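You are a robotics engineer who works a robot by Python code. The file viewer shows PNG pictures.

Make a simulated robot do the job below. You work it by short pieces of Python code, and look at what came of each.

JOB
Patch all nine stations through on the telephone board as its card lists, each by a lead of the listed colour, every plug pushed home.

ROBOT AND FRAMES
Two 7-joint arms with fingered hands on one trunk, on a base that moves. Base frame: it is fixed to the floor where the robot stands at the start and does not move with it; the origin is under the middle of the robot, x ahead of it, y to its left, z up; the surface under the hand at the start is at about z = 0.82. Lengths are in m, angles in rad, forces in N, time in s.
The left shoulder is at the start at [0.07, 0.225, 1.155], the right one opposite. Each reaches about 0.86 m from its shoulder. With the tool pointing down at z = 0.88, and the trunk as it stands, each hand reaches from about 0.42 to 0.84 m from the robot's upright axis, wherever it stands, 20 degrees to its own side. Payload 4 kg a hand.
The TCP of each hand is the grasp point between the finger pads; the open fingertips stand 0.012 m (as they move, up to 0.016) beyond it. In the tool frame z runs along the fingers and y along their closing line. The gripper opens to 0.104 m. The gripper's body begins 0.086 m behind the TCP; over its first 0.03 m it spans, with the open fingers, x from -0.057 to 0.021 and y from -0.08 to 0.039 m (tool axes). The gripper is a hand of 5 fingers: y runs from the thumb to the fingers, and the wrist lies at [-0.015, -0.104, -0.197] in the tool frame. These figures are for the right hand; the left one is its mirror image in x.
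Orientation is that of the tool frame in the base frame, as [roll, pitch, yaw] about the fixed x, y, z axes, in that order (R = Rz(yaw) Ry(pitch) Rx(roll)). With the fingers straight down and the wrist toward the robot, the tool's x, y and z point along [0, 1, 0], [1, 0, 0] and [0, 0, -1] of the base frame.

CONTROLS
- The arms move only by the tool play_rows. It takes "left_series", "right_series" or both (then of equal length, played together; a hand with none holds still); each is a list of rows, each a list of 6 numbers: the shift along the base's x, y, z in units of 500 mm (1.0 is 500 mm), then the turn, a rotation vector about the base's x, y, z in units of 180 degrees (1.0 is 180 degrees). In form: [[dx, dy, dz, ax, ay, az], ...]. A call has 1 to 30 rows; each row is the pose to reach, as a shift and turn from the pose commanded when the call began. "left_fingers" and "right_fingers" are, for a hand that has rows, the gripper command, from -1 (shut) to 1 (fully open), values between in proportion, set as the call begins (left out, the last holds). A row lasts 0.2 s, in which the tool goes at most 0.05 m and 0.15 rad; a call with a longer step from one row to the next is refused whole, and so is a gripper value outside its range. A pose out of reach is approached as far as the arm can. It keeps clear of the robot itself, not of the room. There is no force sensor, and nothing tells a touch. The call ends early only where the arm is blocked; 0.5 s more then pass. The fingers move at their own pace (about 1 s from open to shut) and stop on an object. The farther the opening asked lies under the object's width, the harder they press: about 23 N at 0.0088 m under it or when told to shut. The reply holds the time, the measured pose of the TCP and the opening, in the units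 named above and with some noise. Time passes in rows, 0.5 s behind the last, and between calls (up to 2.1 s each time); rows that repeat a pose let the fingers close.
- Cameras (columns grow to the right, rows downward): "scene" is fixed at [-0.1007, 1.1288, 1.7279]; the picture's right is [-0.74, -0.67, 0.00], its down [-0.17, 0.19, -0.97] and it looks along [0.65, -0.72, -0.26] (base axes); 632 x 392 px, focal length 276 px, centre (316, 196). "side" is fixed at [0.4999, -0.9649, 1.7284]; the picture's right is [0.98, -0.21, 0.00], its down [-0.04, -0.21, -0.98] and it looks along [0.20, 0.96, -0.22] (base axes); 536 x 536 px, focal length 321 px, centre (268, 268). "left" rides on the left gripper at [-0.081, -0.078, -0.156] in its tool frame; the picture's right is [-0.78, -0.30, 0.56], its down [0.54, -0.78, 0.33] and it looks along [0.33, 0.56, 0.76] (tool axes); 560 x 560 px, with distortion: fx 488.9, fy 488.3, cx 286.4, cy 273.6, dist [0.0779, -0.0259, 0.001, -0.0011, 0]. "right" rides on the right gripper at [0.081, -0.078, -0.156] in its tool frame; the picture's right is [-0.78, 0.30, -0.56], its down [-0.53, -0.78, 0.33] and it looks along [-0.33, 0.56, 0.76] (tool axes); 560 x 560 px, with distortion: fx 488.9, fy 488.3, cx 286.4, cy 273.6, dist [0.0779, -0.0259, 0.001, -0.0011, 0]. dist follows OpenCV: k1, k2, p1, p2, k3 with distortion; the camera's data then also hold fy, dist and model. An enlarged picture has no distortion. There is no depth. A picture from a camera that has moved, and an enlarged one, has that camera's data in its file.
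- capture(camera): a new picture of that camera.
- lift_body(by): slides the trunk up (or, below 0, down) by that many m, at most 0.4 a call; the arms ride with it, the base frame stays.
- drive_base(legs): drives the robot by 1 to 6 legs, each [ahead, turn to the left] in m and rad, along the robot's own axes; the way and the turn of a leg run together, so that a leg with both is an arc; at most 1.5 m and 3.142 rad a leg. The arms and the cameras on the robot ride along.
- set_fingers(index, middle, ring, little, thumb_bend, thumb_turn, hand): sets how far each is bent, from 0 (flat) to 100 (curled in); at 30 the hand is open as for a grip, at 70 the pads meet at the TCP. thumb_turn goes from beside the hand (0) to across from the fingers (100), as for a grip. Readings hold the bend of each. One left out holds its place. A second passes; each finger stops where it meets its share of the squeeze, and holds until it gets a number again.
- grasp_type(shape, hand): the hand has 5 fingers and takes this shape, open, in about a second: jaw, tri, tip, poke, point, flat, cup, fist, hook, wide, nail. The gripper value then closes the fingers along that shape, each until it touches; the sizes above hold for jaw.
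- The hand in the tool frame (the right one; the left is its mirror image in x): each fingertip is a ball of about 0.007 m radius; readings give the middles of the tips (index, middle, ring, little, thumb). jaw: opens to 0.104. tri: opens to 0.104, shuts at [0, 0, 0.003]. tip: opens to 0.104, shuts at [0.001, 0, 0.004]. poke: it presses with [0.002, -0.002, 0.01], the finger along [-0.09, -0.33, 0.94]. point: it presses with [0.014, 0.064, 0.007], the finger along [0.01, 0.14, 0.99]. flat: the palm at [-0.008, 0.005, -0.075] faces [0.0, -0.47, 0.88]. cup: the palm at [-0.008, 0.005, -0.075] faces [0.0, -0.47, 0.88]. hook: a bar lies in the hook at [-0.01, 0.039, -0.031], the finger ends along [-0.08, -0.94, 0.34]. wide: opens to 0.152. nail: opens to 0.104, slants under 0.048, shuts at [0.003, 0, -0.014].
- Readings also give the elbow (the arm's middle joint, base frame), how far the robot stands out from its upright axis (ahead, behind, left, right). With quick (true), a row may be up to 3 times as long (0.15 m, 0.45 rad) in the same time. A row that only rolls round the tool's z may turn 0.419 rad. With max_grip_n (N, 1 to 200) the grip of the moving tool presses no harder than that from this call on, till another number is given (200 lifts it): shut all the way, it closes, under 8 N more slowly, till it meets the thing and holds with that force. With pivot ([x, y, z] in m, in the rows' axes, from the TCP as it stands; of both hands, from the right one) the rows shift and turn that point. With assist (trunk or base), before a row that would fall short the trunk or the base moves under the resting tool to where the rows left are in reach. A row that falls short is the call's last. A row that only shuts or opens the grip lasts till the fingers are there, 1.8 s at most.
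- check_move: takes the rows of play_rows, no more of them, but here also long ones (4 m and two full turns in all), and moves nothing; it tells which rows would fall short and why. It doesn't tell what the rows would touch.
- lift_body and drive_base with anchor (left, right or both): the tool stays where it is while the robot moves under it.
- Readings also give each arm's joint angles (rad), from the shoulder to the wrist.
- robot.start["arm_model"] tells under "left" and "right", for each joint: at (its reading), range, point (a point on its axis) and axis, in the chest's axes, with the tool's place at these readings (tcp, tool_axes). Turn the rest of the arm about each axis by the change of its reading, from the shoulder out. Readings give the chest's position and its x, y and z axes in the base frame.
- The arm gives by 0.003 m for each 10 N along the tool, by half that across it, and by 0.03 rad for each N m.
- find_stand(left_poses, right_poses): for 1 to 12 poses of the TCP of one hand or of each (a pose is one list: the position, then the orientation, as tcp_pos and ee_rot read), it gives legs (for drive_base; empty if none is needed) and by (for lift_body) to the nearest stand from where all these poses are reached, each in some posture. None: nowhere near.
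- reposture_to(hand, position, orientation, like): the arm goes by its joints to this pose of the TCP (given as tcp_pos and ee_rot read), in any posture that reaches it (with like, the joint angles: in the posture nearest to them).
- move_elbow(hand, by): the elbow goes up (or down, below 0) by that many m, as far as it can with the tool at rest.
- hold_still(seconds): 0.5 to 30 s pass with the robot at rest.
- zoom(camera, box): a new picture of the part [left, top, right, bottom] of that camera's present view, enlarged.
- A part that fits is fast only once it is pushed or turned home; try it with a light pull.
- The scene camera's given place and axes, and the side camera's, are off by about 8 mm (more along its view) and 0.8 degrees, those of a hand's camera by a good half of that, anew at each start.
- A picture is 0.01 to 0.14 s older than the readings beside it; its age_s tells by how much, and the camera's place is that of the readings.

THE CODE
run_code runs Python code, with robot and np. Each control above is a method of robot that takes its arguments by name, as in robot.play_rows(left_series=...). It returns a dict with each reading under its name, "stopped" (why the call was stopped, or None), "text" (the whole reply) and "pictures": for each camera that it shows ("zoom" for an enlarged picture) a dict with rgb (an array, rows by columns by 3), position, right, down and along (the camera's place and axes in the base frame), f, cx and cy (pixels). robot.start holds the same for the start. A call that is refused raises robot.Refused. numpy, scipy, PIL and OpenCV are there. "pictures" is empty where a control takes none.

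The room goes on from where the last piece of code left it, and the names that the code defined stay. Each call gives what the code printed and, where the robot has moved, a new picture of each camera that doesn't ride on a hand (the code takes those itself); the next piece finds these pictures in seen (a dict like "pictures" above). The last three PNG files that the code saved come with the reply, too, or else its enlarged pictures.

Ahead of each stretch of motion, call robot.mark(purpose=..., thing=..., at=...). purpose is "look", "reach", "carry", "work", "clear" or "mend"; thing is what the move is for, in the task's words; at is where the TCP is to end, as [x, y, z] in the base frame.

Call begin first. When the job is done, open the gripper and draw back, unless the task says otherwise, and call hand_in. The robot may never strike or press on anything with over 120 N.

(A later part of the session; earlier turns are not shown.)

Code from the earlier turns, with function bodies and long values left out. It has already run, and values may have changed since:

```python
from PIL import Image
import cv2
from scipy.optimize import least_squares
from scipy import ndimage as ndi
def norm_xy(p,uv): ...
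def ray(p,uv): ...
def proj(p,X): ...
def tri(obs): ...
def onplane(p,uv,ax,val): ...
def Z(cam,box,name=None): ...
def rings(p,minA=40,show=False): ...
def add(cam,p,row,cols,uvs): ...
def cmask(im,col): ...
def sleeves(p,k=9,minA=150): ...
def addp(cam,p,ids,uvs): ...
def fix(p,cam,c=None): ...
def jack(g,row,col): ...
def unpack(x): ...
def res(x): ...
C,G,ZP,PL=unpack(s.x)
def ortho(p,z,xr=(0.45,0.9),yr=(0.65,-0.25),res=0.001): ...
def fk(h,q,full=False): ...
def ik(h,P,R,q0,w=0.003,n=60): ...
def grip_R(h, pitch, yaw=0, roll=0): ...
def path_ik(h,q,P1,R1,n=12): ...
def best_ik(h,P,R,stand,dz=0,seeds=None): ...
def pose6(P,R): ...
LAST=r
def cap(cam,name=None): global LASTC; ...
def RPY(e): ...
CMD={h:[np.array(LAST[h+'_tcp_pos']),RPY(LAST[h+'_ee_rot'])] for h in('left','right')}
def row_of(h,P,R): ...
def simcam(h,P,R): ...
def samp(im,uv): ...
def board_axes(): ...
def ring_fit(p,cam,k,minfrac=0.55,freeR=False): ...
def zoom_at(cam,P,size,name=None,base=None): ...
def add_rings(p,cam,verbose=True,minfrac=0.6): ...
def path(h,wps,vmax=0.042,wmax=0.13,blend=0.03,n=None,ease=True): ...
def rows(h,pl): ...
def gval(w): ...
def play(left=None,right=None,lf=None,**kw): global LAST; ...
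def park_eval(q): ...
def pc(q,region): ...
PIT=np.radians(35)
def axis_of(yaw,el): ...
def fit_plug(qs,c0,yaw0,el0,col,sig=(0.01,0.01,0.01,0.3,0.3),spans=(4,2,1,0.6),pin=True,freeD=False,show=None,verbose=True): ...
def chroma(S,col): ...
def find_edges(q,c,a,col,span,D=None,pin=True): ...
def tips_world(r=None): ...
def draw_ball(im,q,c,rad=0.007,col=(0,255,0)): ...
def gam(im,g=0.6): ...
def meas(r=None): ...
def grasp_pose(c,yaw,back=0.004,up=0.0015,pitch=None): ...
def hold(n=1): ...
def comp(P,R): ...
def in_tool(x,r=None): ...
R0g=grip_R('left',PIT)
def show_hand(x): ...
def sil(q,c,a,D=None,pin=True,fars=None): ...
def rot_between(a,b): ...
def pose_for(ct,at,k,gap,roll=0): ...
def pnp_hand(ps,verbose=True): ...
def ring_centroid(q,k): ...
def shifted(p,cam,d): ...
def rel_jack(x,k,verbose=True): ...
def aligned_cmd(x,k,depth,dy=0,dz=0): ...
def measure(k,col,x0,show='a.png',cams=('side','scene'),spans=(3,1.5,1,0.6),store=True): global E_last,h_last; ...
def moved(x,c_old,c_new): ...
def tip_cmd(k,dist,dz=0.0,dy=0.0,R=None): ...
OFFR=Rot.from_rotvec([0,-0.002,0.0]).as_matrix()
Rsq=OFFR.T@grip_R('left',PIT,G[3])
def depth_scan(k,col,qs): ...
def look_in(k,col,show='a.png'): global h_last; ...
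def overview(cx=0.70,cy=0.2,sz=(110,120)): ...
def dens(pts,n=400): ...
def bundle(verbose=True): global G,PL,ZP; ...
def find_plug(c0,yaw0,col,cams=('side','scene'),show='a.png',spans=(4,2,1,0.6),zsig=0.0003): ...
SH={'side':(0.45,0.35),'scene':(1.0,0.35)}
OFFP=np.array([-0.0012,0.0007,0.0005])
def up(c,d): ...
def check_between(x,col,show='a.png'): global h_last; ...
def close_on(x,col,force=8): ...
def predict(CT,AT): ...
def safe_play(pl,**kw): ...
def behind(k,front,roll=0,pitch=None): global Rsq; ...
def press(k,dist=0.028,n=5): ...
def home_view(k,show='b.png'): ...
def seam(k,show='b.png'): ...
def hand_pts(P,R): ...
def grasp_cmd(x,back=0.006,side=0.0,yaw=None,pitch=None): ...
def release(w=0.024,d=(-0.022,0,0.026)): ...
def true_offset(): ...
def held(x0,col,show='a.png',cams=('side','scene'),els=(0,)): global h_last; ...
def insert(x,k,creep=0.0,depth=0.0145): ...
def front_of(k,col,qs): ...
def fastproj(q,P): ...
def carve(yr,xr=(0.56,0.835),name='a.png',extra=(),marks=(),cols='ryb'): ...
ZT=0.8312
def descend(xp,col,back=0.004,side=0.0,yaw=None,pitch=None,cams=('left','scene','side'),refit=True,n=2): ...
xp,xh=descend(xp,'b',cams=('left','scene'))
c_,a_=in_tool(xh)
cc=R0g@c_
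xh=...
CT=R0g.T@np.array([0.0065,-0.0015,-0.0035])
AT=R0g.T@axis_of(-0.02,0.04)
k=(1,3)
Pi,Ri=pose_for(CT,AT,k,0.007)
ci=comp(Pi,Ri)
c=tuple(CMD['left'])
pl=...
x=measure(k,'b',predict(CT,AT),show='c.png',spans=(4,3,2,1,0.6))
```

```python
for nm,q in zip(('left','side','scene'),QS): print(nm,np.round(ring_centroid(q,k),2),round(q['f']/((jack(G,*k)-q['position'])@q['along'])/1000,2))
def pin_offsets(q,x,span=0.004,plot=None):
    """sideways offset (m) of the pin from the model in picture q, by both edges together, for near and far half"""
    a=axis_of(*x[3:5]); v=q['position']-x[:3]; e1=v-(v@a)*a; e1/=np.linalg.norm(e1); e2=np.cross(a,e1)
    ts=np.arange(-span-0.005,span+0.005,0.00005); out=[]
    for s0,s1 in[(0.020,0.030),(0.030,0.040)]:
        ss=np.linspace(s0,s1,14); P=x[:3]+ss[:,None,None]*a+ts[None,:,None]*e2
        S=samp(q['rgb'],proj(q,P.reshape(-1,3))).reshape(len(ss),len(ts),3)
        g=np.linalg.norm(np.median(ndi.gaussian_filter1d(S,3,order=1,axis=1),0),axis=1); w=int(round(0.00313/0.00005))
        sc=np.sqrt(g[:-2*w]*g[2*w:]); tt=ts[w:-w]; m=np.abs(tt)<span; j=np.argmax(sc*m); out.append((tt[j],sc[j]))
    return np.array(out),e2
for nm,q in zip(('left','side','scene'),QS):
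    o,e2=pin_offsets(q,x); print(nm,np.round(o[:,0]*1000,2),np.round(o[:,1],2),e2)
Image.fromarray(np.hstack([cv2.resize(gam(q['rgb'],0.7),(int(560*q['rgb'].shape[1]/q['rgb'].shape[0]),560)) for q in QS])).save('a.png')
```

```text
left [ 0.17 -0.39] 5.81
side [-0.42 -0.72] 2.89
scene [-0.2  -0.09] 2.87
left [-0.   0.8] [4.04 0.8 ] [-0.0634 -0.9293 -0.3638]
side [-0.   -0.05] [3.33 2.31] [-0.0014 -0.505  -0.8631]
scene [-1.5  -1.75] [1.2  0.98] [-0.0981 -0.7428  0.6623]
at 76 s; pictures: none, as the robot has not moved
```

```python
def refine_pin(x,k,qs,verbose=True):
    """tip position from the pin's outline in all views, each view tied to the ring of jack k"""
    n,u,w=board_axes(); x=x.copy(); qq=[]
    for q in qs:
        d=ring_centroid(q,k); q=dict(q); ppm=q['f']/((jack(G,*k)-q['position'])@q['along'])/1000
        if np.all(np.isfinite(d)) and np.linalg.norm(d)/ppm<0.4: q['cx']+=d[0]*0.7; q['cy']+=d[1]*0.7
        qq.append(q)
    A=[];b=[];W=[]
    for q in qq:
        o,e2=pin_offsets(q,x,0.003)
        for (t,sc),s in zip(o,(0.025,0.035)):
            if sc>0.5: A.append([e2@u,e2@w,(e2@u)*(s-0.03),(e2@w)*(s-0.03)]); b.append(t); W.append(min(sc,1.5)/1.5)
    A=np.array(A);b=np.array(b);W=np.array(W)
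    s=least_squares(lambda p:np.r_[(A@p-b)*W/0.00025,p[:2]/0.003,p[2:]/0.012],np.zeros(4),loss='soft_l1',x_scale=[1e-3,1e-3,0.02,0.02]); p=s.x
    x[:3]+=u*(p[0]-0.03*p[2])+w*(p[1]-0.03*p[3]); x[3]+=p[2]; x[4]+=p[3]
    if verbose: print('pin refine mm',np.round(p[:2]*1000,2),np.round(p[2:],3),'res',np.round((A@p-b)*1000,2)); rel_jack(x,k)
    return x
x=refine_pin(x,k,QS)
robot.mark(purpose='work',thing='blue plug into ENGINE',at=(jack(G,*k)+[-0.036,0,0.003]).tolist())
old=list(CMD['left']); r=play(left=path('left',[aligned_cmd(x,k,-0.003)],n=2)); print(r['left_fingertips'][0],r['left_fingertips'][4])
x=measure(k,'b',moved(x,old,CMD['left']),spans=(2,1.5,1,0.6)); x=refine_pin(x,k,QS); show_hand(x)
```

```text
pin refine mm [ 0.84 -0.97] [0.001 0.001] res [-0.47 -0.43  0.17  0.26  0.19  0.48]
tip rel jack mm (in,left,up) [-7.5  -5.85 -0.4 ] yaw -0.096 el 0.050
t 76.4 stopped None tcp [0.7926 0.3365 0.974 ] err mm [0.4 0.4 1.3] mrad [ 1. -2. -2.] w 0.0027 q [0.81, 0.56, -0.42, 1.27, -0.04, -1.6, 1.9] chest z 1.2355
[-0.0021, 0.009, 0.0052] [0.0002, -0.0141, 0.0042]
pnp [(1, 3), (1, 2), (1, 2)] [ 1.6 -0.5 -0.3 -0.2 -0.2 -1.6] res px 0.5
plug [0.7982 0.3342 0.9674] yaw 0.051 el -0.017 sd mm [0.03 0.07 0.09] [0.002 0.003] n [43, 52, 35] inl 108 
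tip rel jack mm (in,left,up) [-1.92  1.5   0.22] yaw 0.041 el -0.017
pin refine mm [ 0.02 -0.16] [0.004 0.002] res [ 0.02  2.87 -0.4  -0.03 -0.13 -0.09]
tip rel jack mm (in,left,up) [-1.93  1.58  0.09] yaw 0.045 el -0.015
in hand (fwd,left,up mm from TCP) [ 5.9  -3.08 -6.27] axis [ 0.995 -0.069  0.075] tipmid [ 3.5 -2.6 -3.3]
at 76 s; pictures: scene, side, a.png
```

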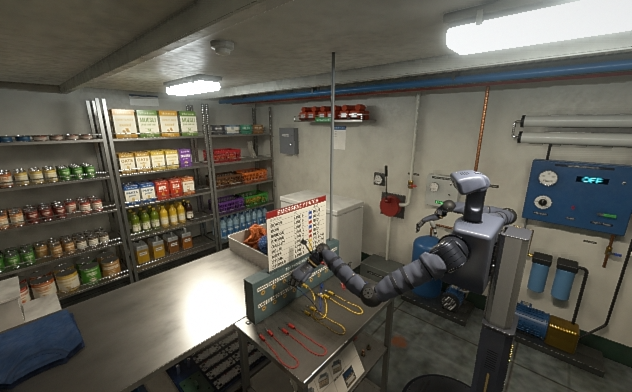

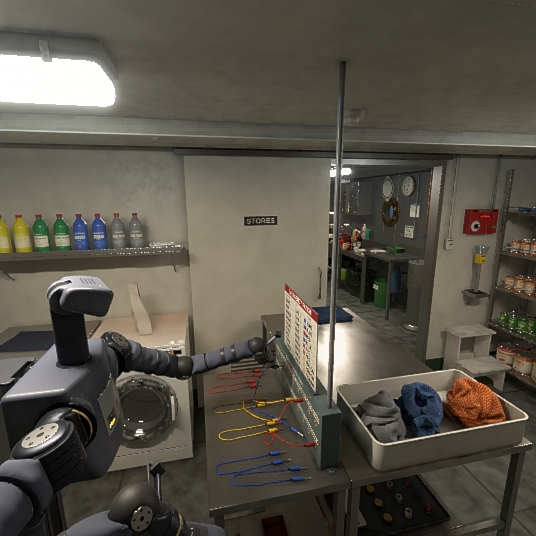

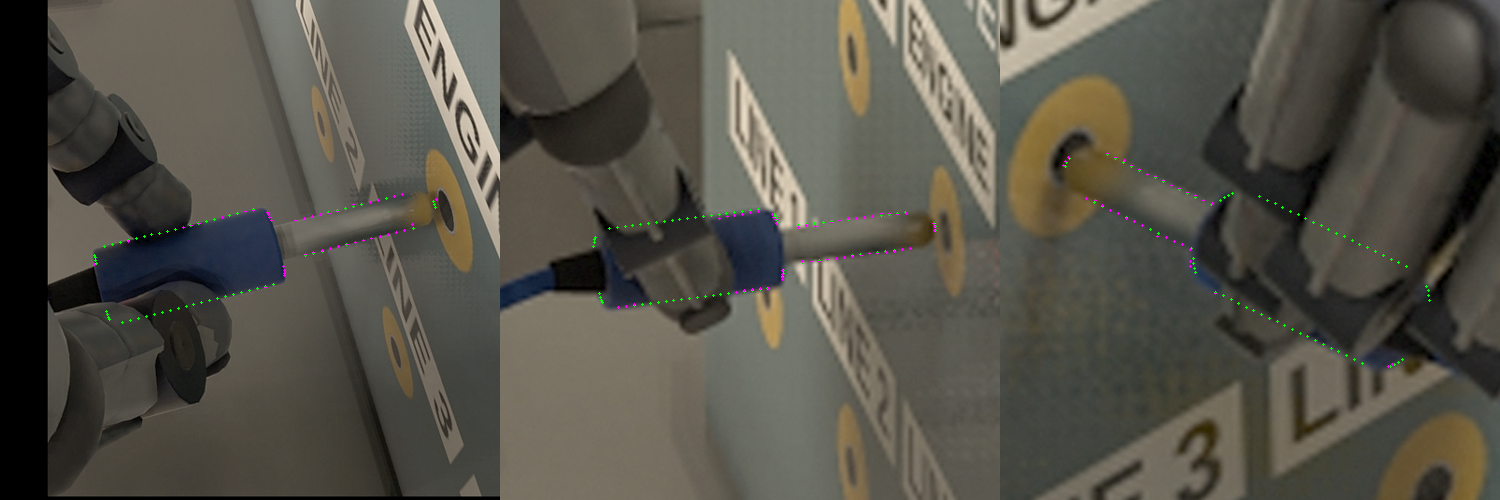

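```python
def seat(x,k,col,roll=0,pitch=None,creep=0.0,auto=True):
    r=insert(x,k,creep=creep); print(r['left_fingertips'][0],r['left_fingertips'][4])
    qs=look_in(k,col); f=front_of(k,col,qs); print('front',f)
    if f is None or not 0.012<f<0.0225: print('CHECK'); return False
    return finish(k,col,f,roll,pitch)
def finish(k,col,f,roll=0,pitch=None):
    behind(k,f,roll=roll,pitch=pitch); print(tips_world()[[0,4]]-jack(G,*k))
    qs=look_in(k,col); f2=front_of(k,col,qs); print('front',f2)
    if f2 is None or abs(f2-f)>0.003: print('CHECK2'); return False
    press(k,0.0275); print(tips_world()[[0,4]]-jack(G,*k)); home_view(k,'b.png'); seam(k,'c.png'); return True
seat(x,k,'b',pitch=np.radians(33))
```

```text
t 77.8 stopped None tcp [0.8071 0.3386 0.972 ] err mm [-1.5  1.5  0.2] mrad [2. 3. 2.] w 0.0015 q [0.84, 0.55, -0.42, 1.21, -0.04, -1.52, 1.87] chest z 1.2358
[-0.0005, 0.0089, 0.005] [0.0007, -0.0128, 0.0034]
left [(np.float64(50.0), np.float64(18.7))]; side [(np.float64(74.2), np.float64(61.0)), (np.float64(28.7), np.float64(19.5))]; scene []; 
front 0.01837499999999996
t 79.7 stopped None tcp [0.7887 0.3349 0.9678] err mm [0.6 0.3 0.4] mrad [-4.  1. -3.] w 0.0219 q [0.72, 0.63, -0.4, 1.37, 0.03, -1.49, 1.88] chest z 1.2356
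[[-0.0558  0.0176 -0.0022]
 [-0.0561 -0.02   -0.0006]]
left [(np.float64(74.2), np.float64(59.7)), (np.float64(50.0), np.float64(18.5))]; side [(np.float64(51.0), np.float64(19.0))]; scene [(np.float64(29.2), np.float64(19.7))]; 
front 0.01824999999999996
t 82.0 stopped None tcp [0.8102 0.3369 0.9696] err mm [-7.3  2.   2.2] mrad [-1.  6.  4.] w 0.0082 q [0.8, 0.58, -0.42, 1.23, 0.0, -1.44, 1.86] chest z 1.2354
[[-0.0335  0.0106  0.0005]
 [-0.0405 -0.0104 -0.0031]]
px/mm 15.9
at 82 s; pictures: scene, side, a.png, b.png, c.png
```

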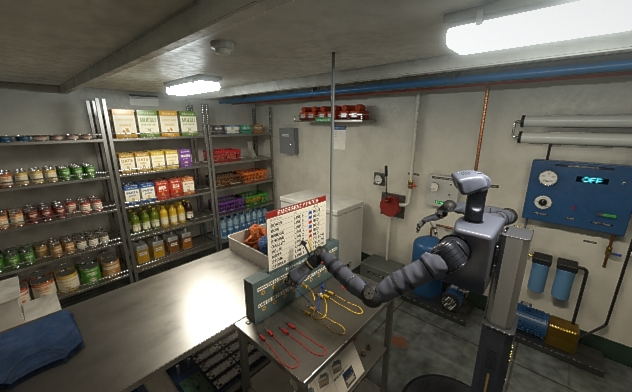

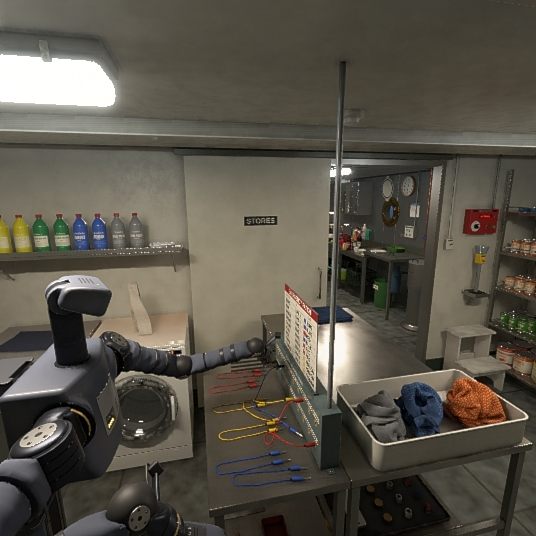

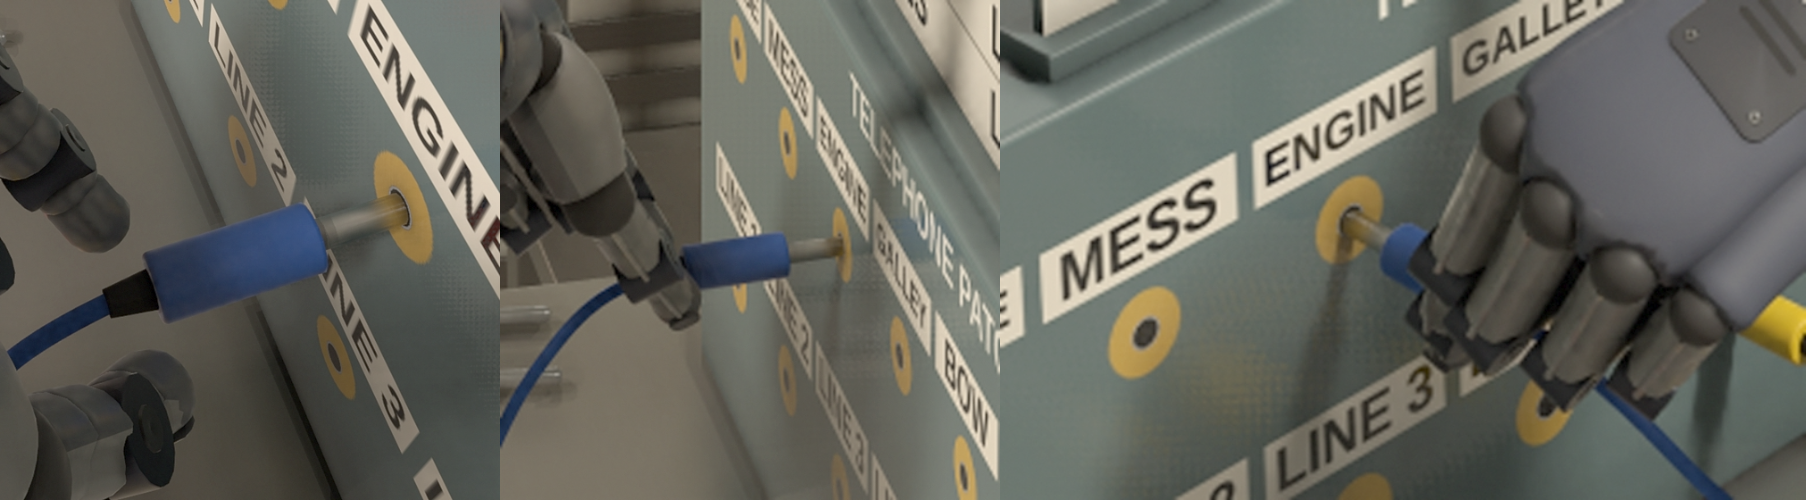

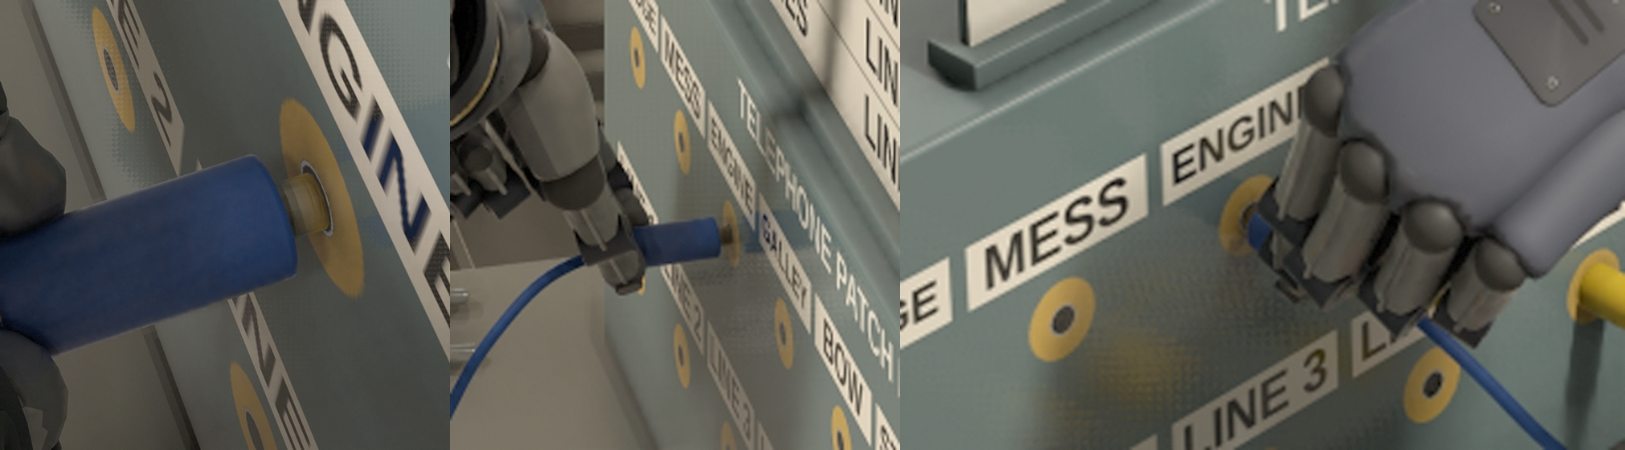

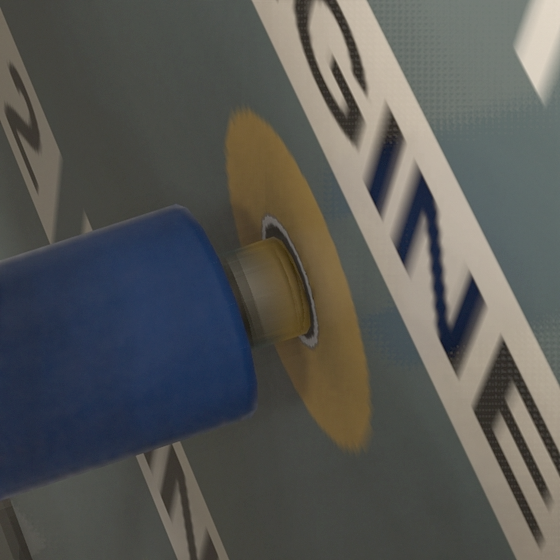

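```python
def behind(k,front,roll=0,pitch=None,extra=0.0088):
    global Rsq
    Rsq=OFFR.T@grip_R('left',pitch or PIT,G[3],roll)
    tg=tip_cmd(k,front+0.032+extra,dz=-0.0012,R=Rsq)
    return play(left=hold(1)+path('left',[tg],n=2),lf=gval(0.020))
def press(k,dist=0.028,n=5):
    tg=tip_cmd(k,dist,dz=-0.0016,R=Rsq); c=CMD['left'][0]
    ss=np.array([0.28,0.55,0.78,0.92,1.0]) if n==5 else np.linspace(0,1,n+1)[1:]
    return play(left=hold(1)+[(c+(tg[0]-c)*s,tg[1]) for s in ss],lf=gval(0.003),max_grip_n=23)
robot.mark(purpose='mend',thing='blue plug into ENGINE',at=(jack(G,*k)+[-0.036,0,0.003]).tolist())
behind(k,0.0052,pitch=np.radians(35)); print(tips_world()[[0,4]]-jack(G,*k))
qs=look_in(k,'b'); print(front_of(k,'b',qs))
press(k,0.0275,n=4); print(tips_world()[[0,4]]-jack(G,*k)); home_view(k,'b.png'); seam(k,'c.png')
```

```text
t 83.7 stopped None tcp [0.7981 0.3354 0.9675] err mm [-0.8  0.7  0.2] mrad [ 0. -3. -1.] w 0.0217 q [0.72, 0.61, -0.39, 1.34, 0.0, -1.44, 1.9] chest z 1.2358
[[-0.046   0.0173 -0.002 ]
 [-0.0469 -0.0166 -0.0016]]
left [(np.float64(65.7), np.float64(46.2)), (np.float64(36.5), np.float64(4.5))]; side [(np.float64(37.5), np.float64(5.7))]; scene [(np.float64(21.0), np.float64(6.5))]; 
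0.0044999999999999485
t 86.2 stopped None tcp [0.8068 0.337  0.9689] err mm [-10.6   2.1   2. ] mrad [-1.  4.  5.] w 0.0062 q [0.77, 0.58, -0.4, 1.26, -0.02, -1.42, 1.89] chest z 1.2357
[[-0.0371  0.0089  0.0005]
 [-0.0414 -0.007  -0.0017]]
px/mm 15.7
at 86 s; pictures: scene, side, a.png, b.png, c.png
```

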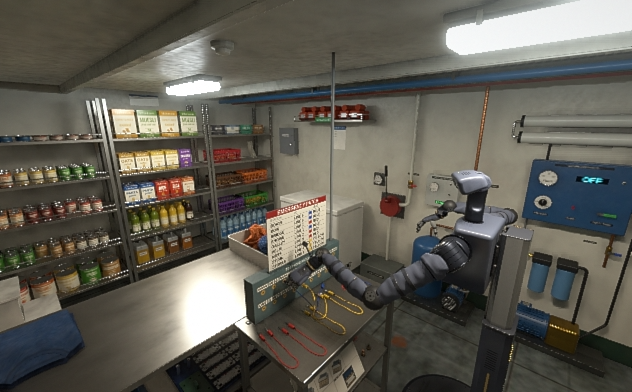

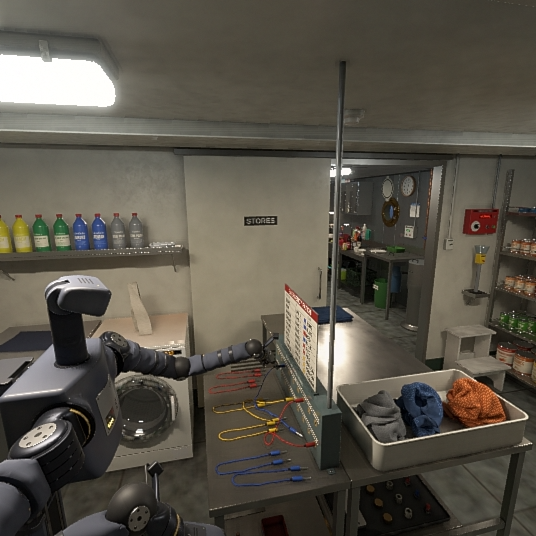

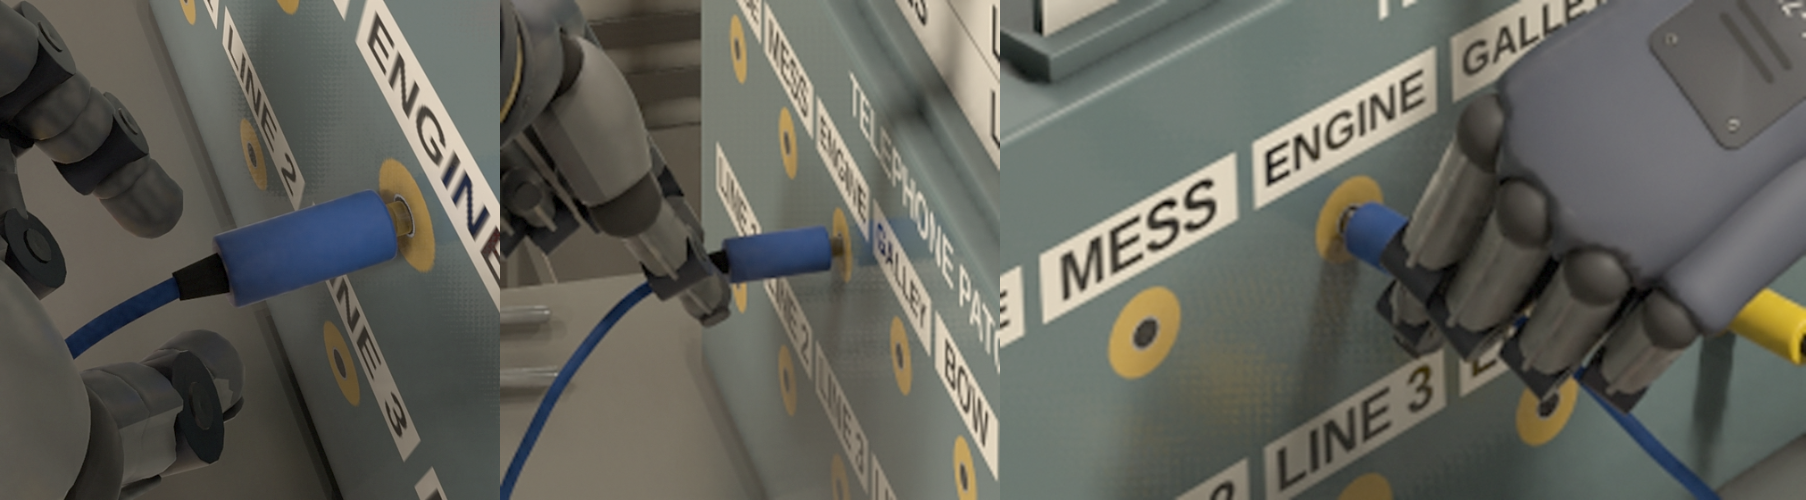

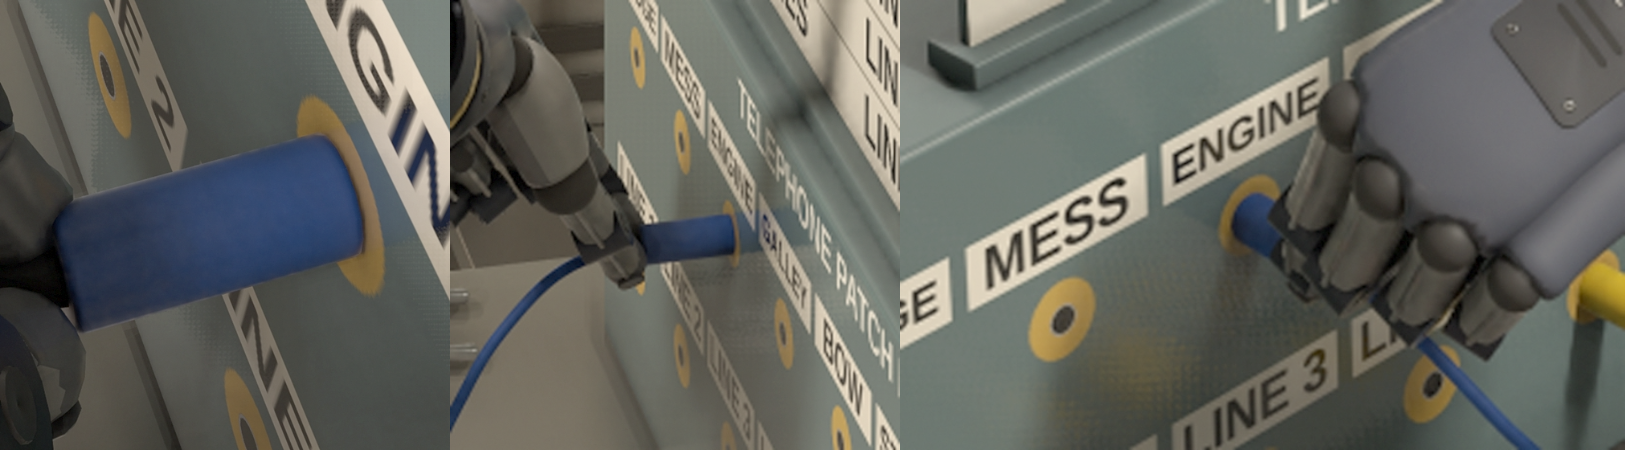

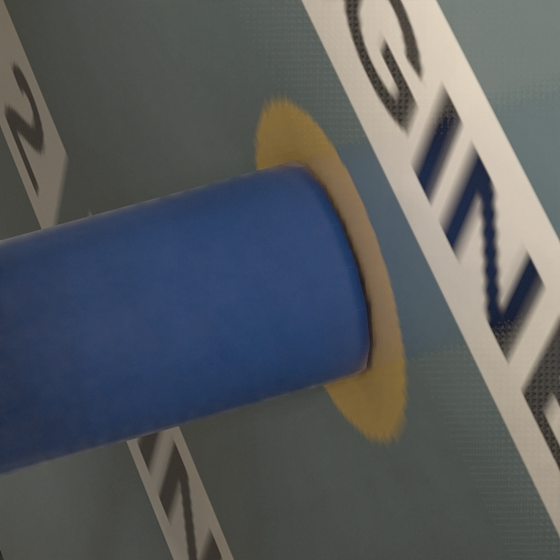

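```python
def release(w=0.024,d=(-0.026,0,0.028)):
    c=tuple(CMD['left']); robot.mark(purpose='clear',thing='seated plug',at=(c[0]+d).tolist())
    return play(left=[up(c,[-0.011,0,0]),up(c,[d[0]*0.75,d[1]*0.5,d[2]*0.5]),up(c,d)],lf=gval(w))
r=release(0.026)
oa,ob=overview(0.75,0.12,(75,80))
for cam,p in(('side',oa),('scene',ob)): print([(o[1:4],onplane(fix(p,cam),o[1:3],2,ZP)) for o in sleeves(p,15 if cam=='side' else 11) if o[0]=='b'])
```

```text
t 87.3 stopped None tcp [0.7907 0.3356 0.9927] err mm [-0.7  0.7 -2.2] mrad [-0. -1. -1.] w 0.0272 q [0.74, 0.64, -0.39, 1.41, 0.03, -1.51, 1.88] chest z 1.2354
[((401.4, 352.5, 1295), array([0.8128, 0.0814, 0.8291])), ((272.6, 514.8, 1743), array([ 0.7172, -0.0158,  0.8291]))]
[((290.2, 175.7, 539), array([0.8174, 0.0741, 0.8291]))]
at 87 s; pictures: scene, side, a.png, b.png
```

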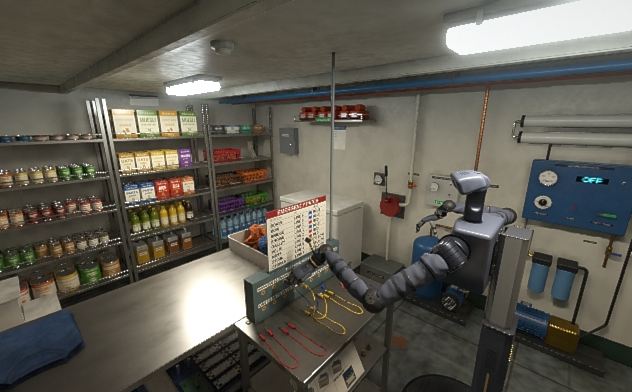

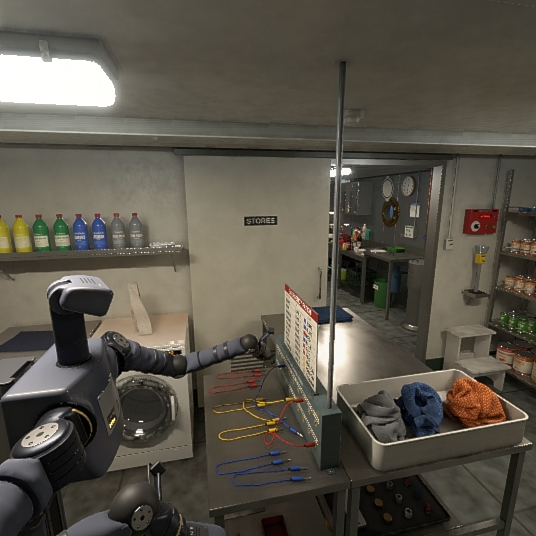

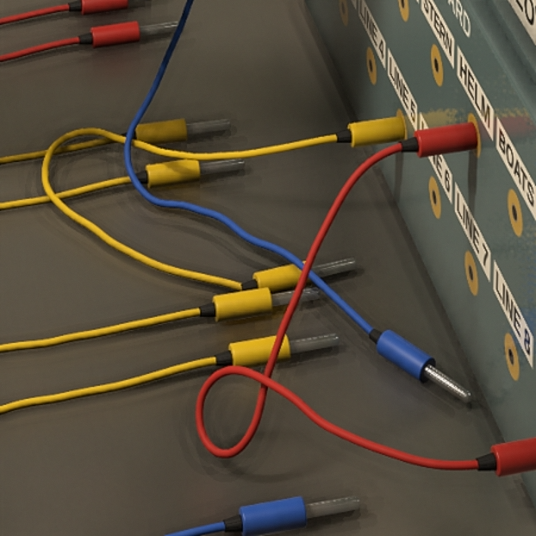

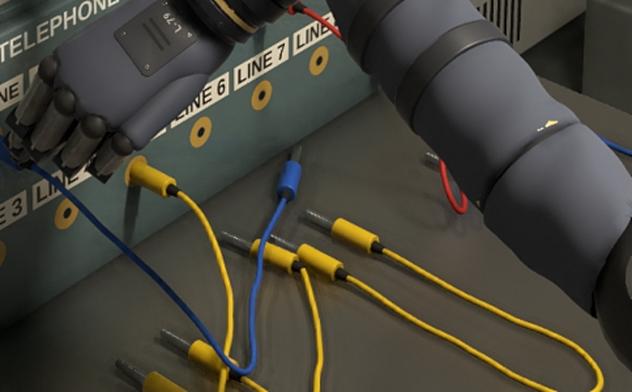

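```python
xp=find_plug([0.8145,0.078,ZP],-1.25,'b',zsig=0.002)
PT=np.radians(32); YW=xp[3]+0.17
g=grasp_cmd(xp,back=0.005,yaw=YW,pitch=PT); hd=axis_of(YW,0); print(g[0],YW,hand_pts(*g))
c=tuple(CMD['left']); hv=up(g,-hd*0.006+[0,0,0.024])
pl=path('left',[(np.array([0.765,0.24,1.02]),grip_R('left',PT,-0.55)),up(g,-hd*0.062+[0,0,0.16]),hv],blend=0.03,vmax=0.036); print(len(pl))
print(robot.check_move(left_series=rows('left',pl+[g]))['text'].split('\n')[0])
```

```text
plug [0.8131 0.0791 0.8302] yaw -1.120 el 0.117 sd mm [0.07 0.07 0.06] [0.003 0.004] n [80, 54] inl 88 
[0.8115 0.0852 0.8306] -0.9504203204546172 {'cam': array([0.7403, 0.0513, 1.006 ]), 'wrist': array([0.6591, 0.1201, 0.99  ]), 'thumbbase': array([0.7376, 0.0857, 0.9097])}
13
every row is in reach
at 87 s; pictures: scene, side, a.png
```

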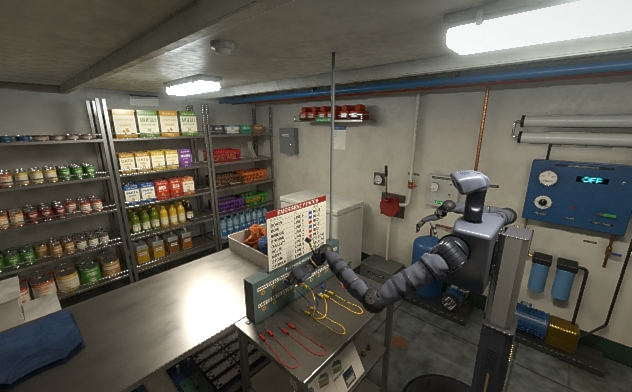

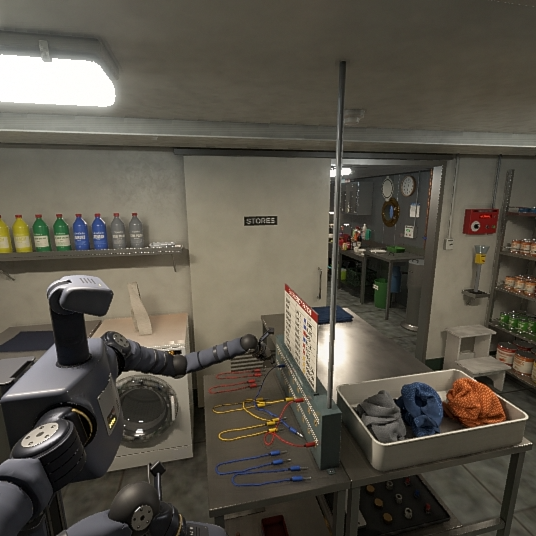

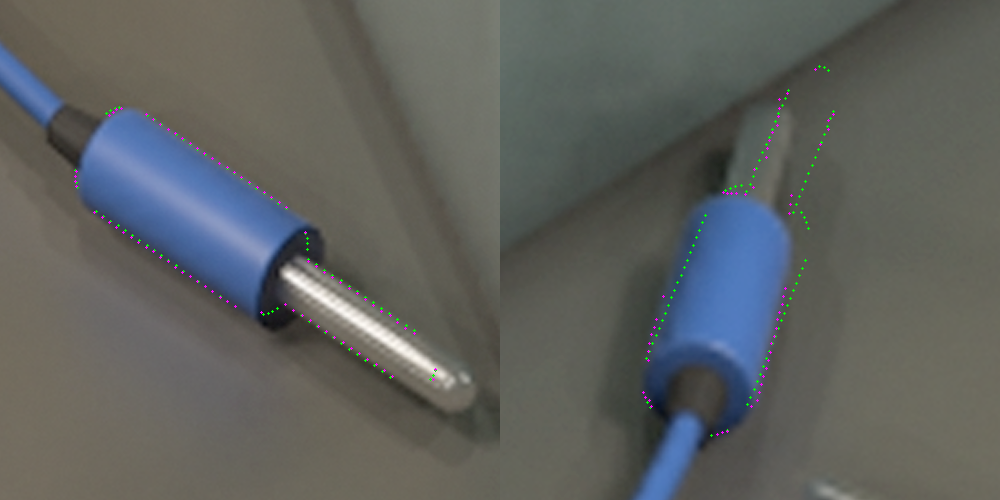

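```python
def find_plug(c0,yaw0,col,cams=('side','scene'),show='a.png',spans=(4,2,1,0.6),zsig=0.0001,elsig=0.002):
    qs=[]
    for cam in cams:
        if cam=='left': qs.append(fix(zoom_at('left',np.array(c0)+0.012*axis_of(yaw0,0),240),'left'))
        else: qs.append(shifted(zoom_at(cam,c0,40 if cam=='side' else 44,None,robot.start['pictures'][cam]),cam,SH[cam]))
    return fit_plug(qs,np.r_[c0[0],c0[1],ZP],yaw0,0,col,sig=(0.01,0.01,zsig,0.3,elsig),show=show,spans=spans)
xp=find_plug([0.816,0.076,ZP],-1.03,'b',spans=(4,3,2,1,0.6))
```

```text
plug [0.8145 0.0797 0.8287] yaw -1.006 el -0.001 sd mm [0.04 0.06 0.05] [0.002 0.002] n [79, 74] inl 103
at 87 s; pictures: a.png
```

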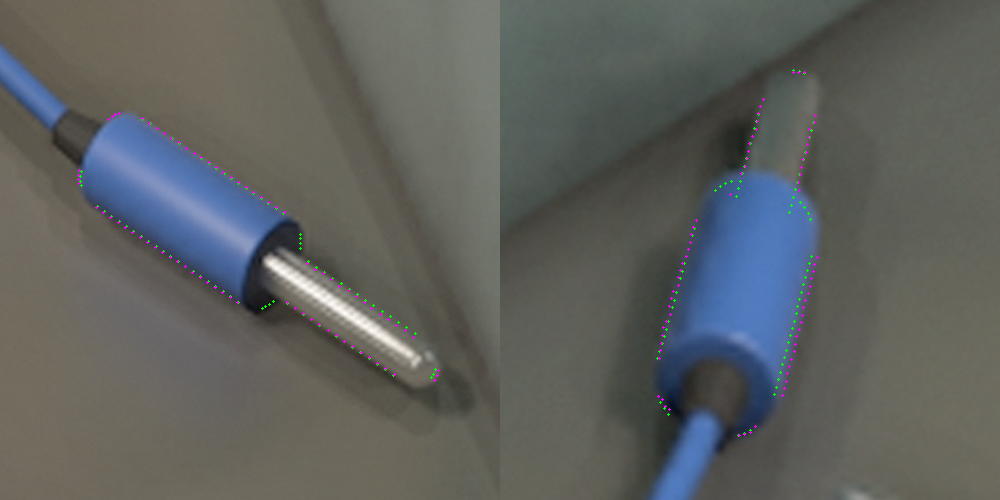

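```python
YW=xp[3]+0.04; g=grasp_cmd(xp,back=0.005,yaw=YW,pitch=PT); hd=axis_of(YW,0)
c=tuple(CMD['left']); hv=up(g,-hd*0.006+[0,0,0.024])
robot.mark(purpose='reach',thing='blue lead for ENGINE, second plug',at=g[0].tolist())
pl=path('left',[(np.array([0.765,0.24,1.02]),grip_R('left',PT,-0.6)),up(g,-hd*0.068+[0,0,0.16]),hv],blend=0.03,vmax=0.036)
r=safe_play(pl)
oa,ob=overview(0.77,0.12,(70,70)); h=cap('left'); Image.fromarray(gam(h['rgb'],0.7)).save('c.png')
```

```text
t 90.4 stopped None tcp [0.8079 0.0901 0.8548] err mm [-1.  -0.4  0.2] mrad [-2.  1. -2.] w 0.0275 q [0.6, 0.48, -0.58, 1.35, 0.35, -0.91, 1.28] chest z 1.2352
at 90 s; pictures: scene, side, a.png, b.png, c.png
```

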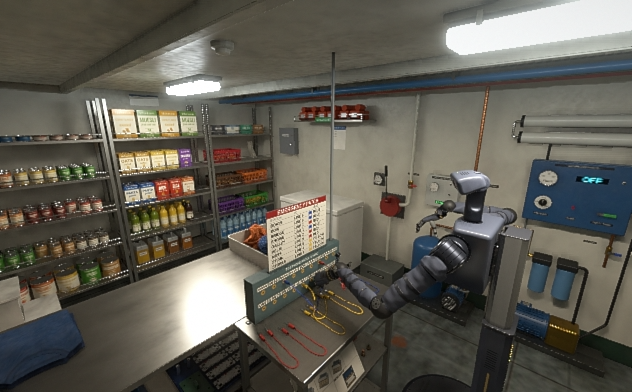

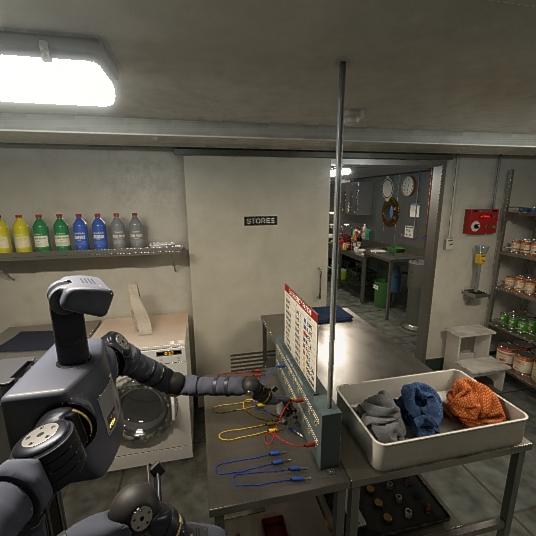

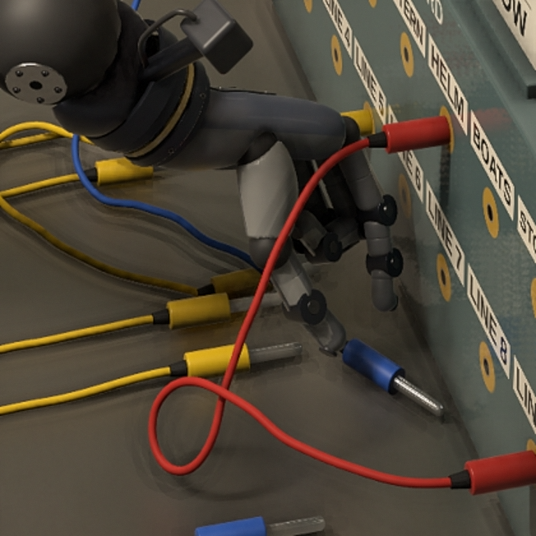

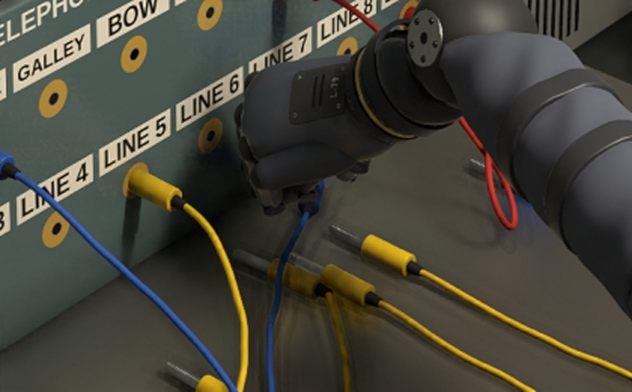

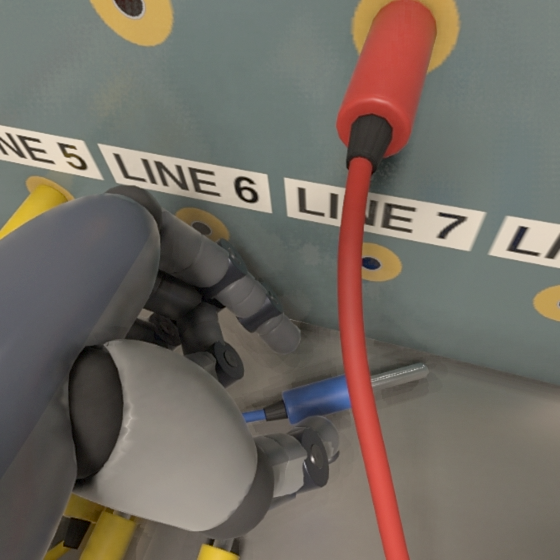

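```python
def ready(xh):
    c_,a_=in_tool(xh); cc=R0g@c_; ok=abs(cc[1])<0.0045 and LAST['left_tcp_pos'][2]<0.8329 and 0.001<cc[0]<0.012
    if not ok: print('NOT READY')
    return ok
xp,xh=descend(xp,'b',back=0.005,yaw=YW,pitch=PT,cams=('left','side'))
if ready(xh): xh=close_on(xp,'b')
```

```text
pnp [] [0. 0. 0. 0. 0. 0.] res px None
offset [-1.  -0.4  0.2]
plug [0.8141 0.0781 0.8298] yaw -0.994 el -0.009 sd mm [0.04 0.08 0.08] [0.002 0.003] n [50, 74] inl 104 
t 91.2 stopped None tcp [0.8108 0.0851 0.8322] err mm [-1.   0.4  1.3] mrad [-2.  0. -1.] w 0.0279 q [0.59, 0.45, -0.59, 1.28, 0.32, -0.85, 1.28] chest z 1.2353
[[0.8283 0.0938 0.8288]
 [0.7957 0.0717 0.8306]]
in hand (fwd,left,up mm from TCP) [ 7.93 -1.26 -1.7 ] axis [ 0.999 -0.019  0.026] tipmid [ 2.7 -0.3 -2.4]
t 91.9 stopped None tcp [0.8111 0.085  0.8323] err mm [-0.7  0.3  1.4] mrad [-2. -0.  3.] w 0.0138 q [0.6, 0.45, -0.59, 1.28, 0.32, -0.85, 1.28] chest z 1.2352
[-0.0006, 0.0137, 0.0041] [-0.0014, -0.0166, 0.0031]
in hand (fwd,left,up mm from TCP) [ 8.23 -3.1  -0.86] axis [ 0.997 -0.062  0.051] tipmid [ 2.9 -1.4 -2.4]
at 92 s; pictures: scene, side, b.png, a.png
```

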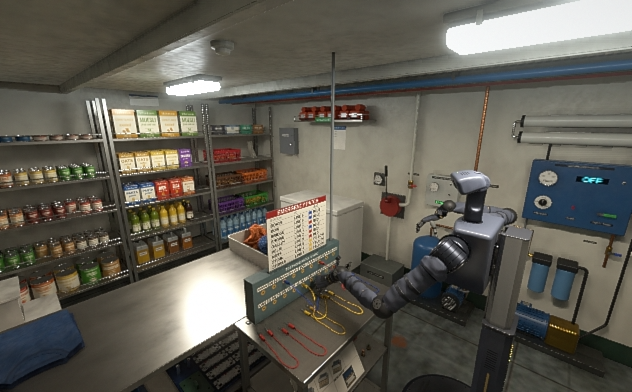

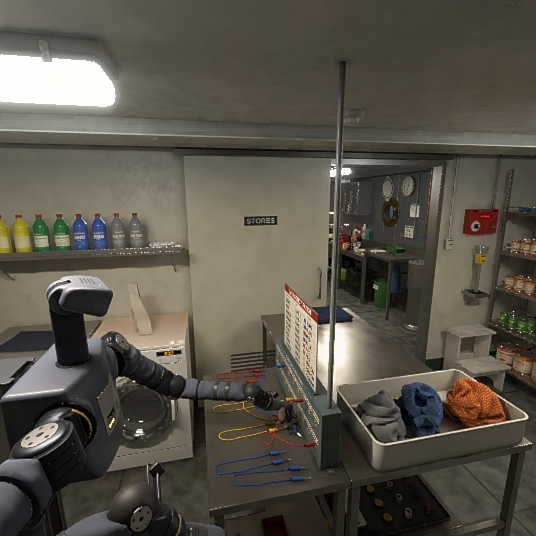

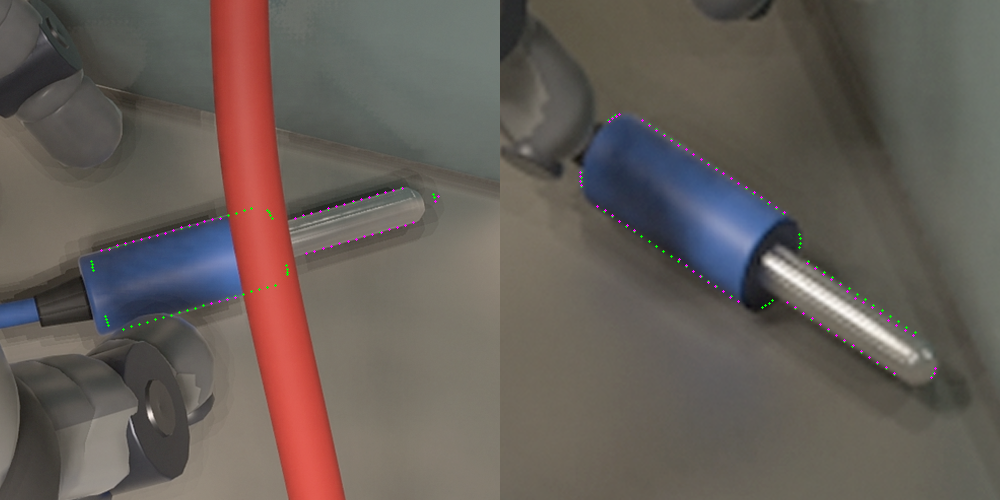

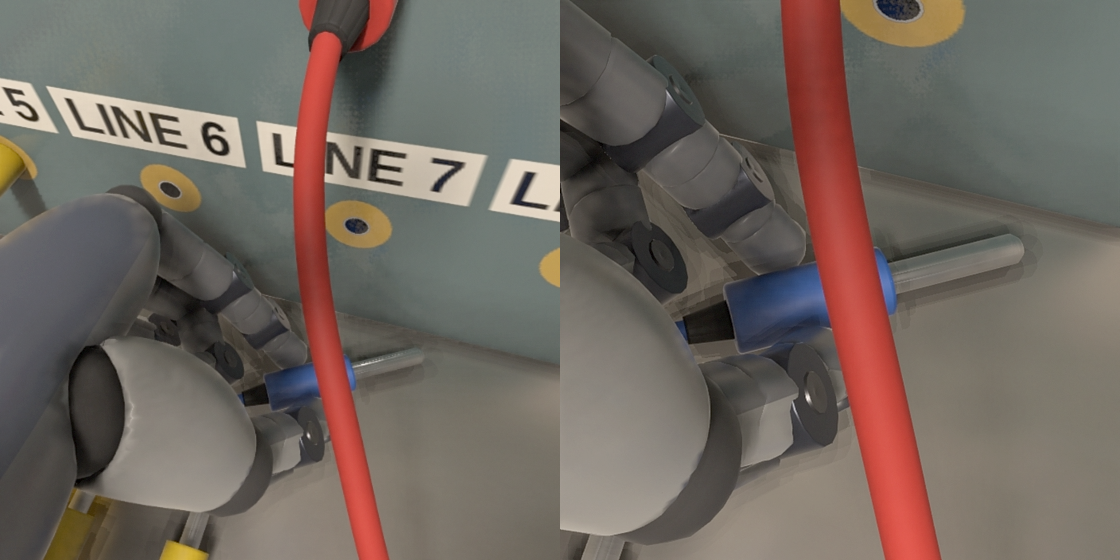

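```python
c=tuple(CMD['left']); k=(0,1)
robot.mark(purpose='carry',thing='blue lead, plug for LINE 1',at=[0.785,0.467,0.885])
r=play(left=[up(c,[0,0,0.0005]),up(c,[0,0,0.001]),up(c,-hd*0.004+[0,0,0.012]),up(c,-hd*0.016+[0,0,0.035])]); print(r['left_fingertips'][0],r['left_fingertips'][4])
xh=held(moved(xh,c,CMD['left']),'b',cams=('side',))
```

```text
t 93.4 stopped None tcp [0.8023 0.0967 0.8645] err mm [-0.4 -1.2 -1.4] mrad [-1.  3.  1.] w 0.0085 q [0.59, 0.5, -0.56, 1.4, 0.36, -0.94, 1.27] chest z 1.2356
[-0.0012, 0.011, 0.0041] [-0.0007, -0.0136, 0.0028]
plug [0.8012 0.0893 0.8637] yaw -1.035 el -0.069 sd mm [0.08 0.03 0.14] [0.003 0.006] n [51, 56] inl 73 
in hand (fwd,left,up mm from TCP) [ 5.46 -5.1  -0.54] axis [ 0.997 -0.07  -0.015] tipmid [ 2.8 -1.3 -2.3]
at 93 s; pictures: scene, side, a.png
```

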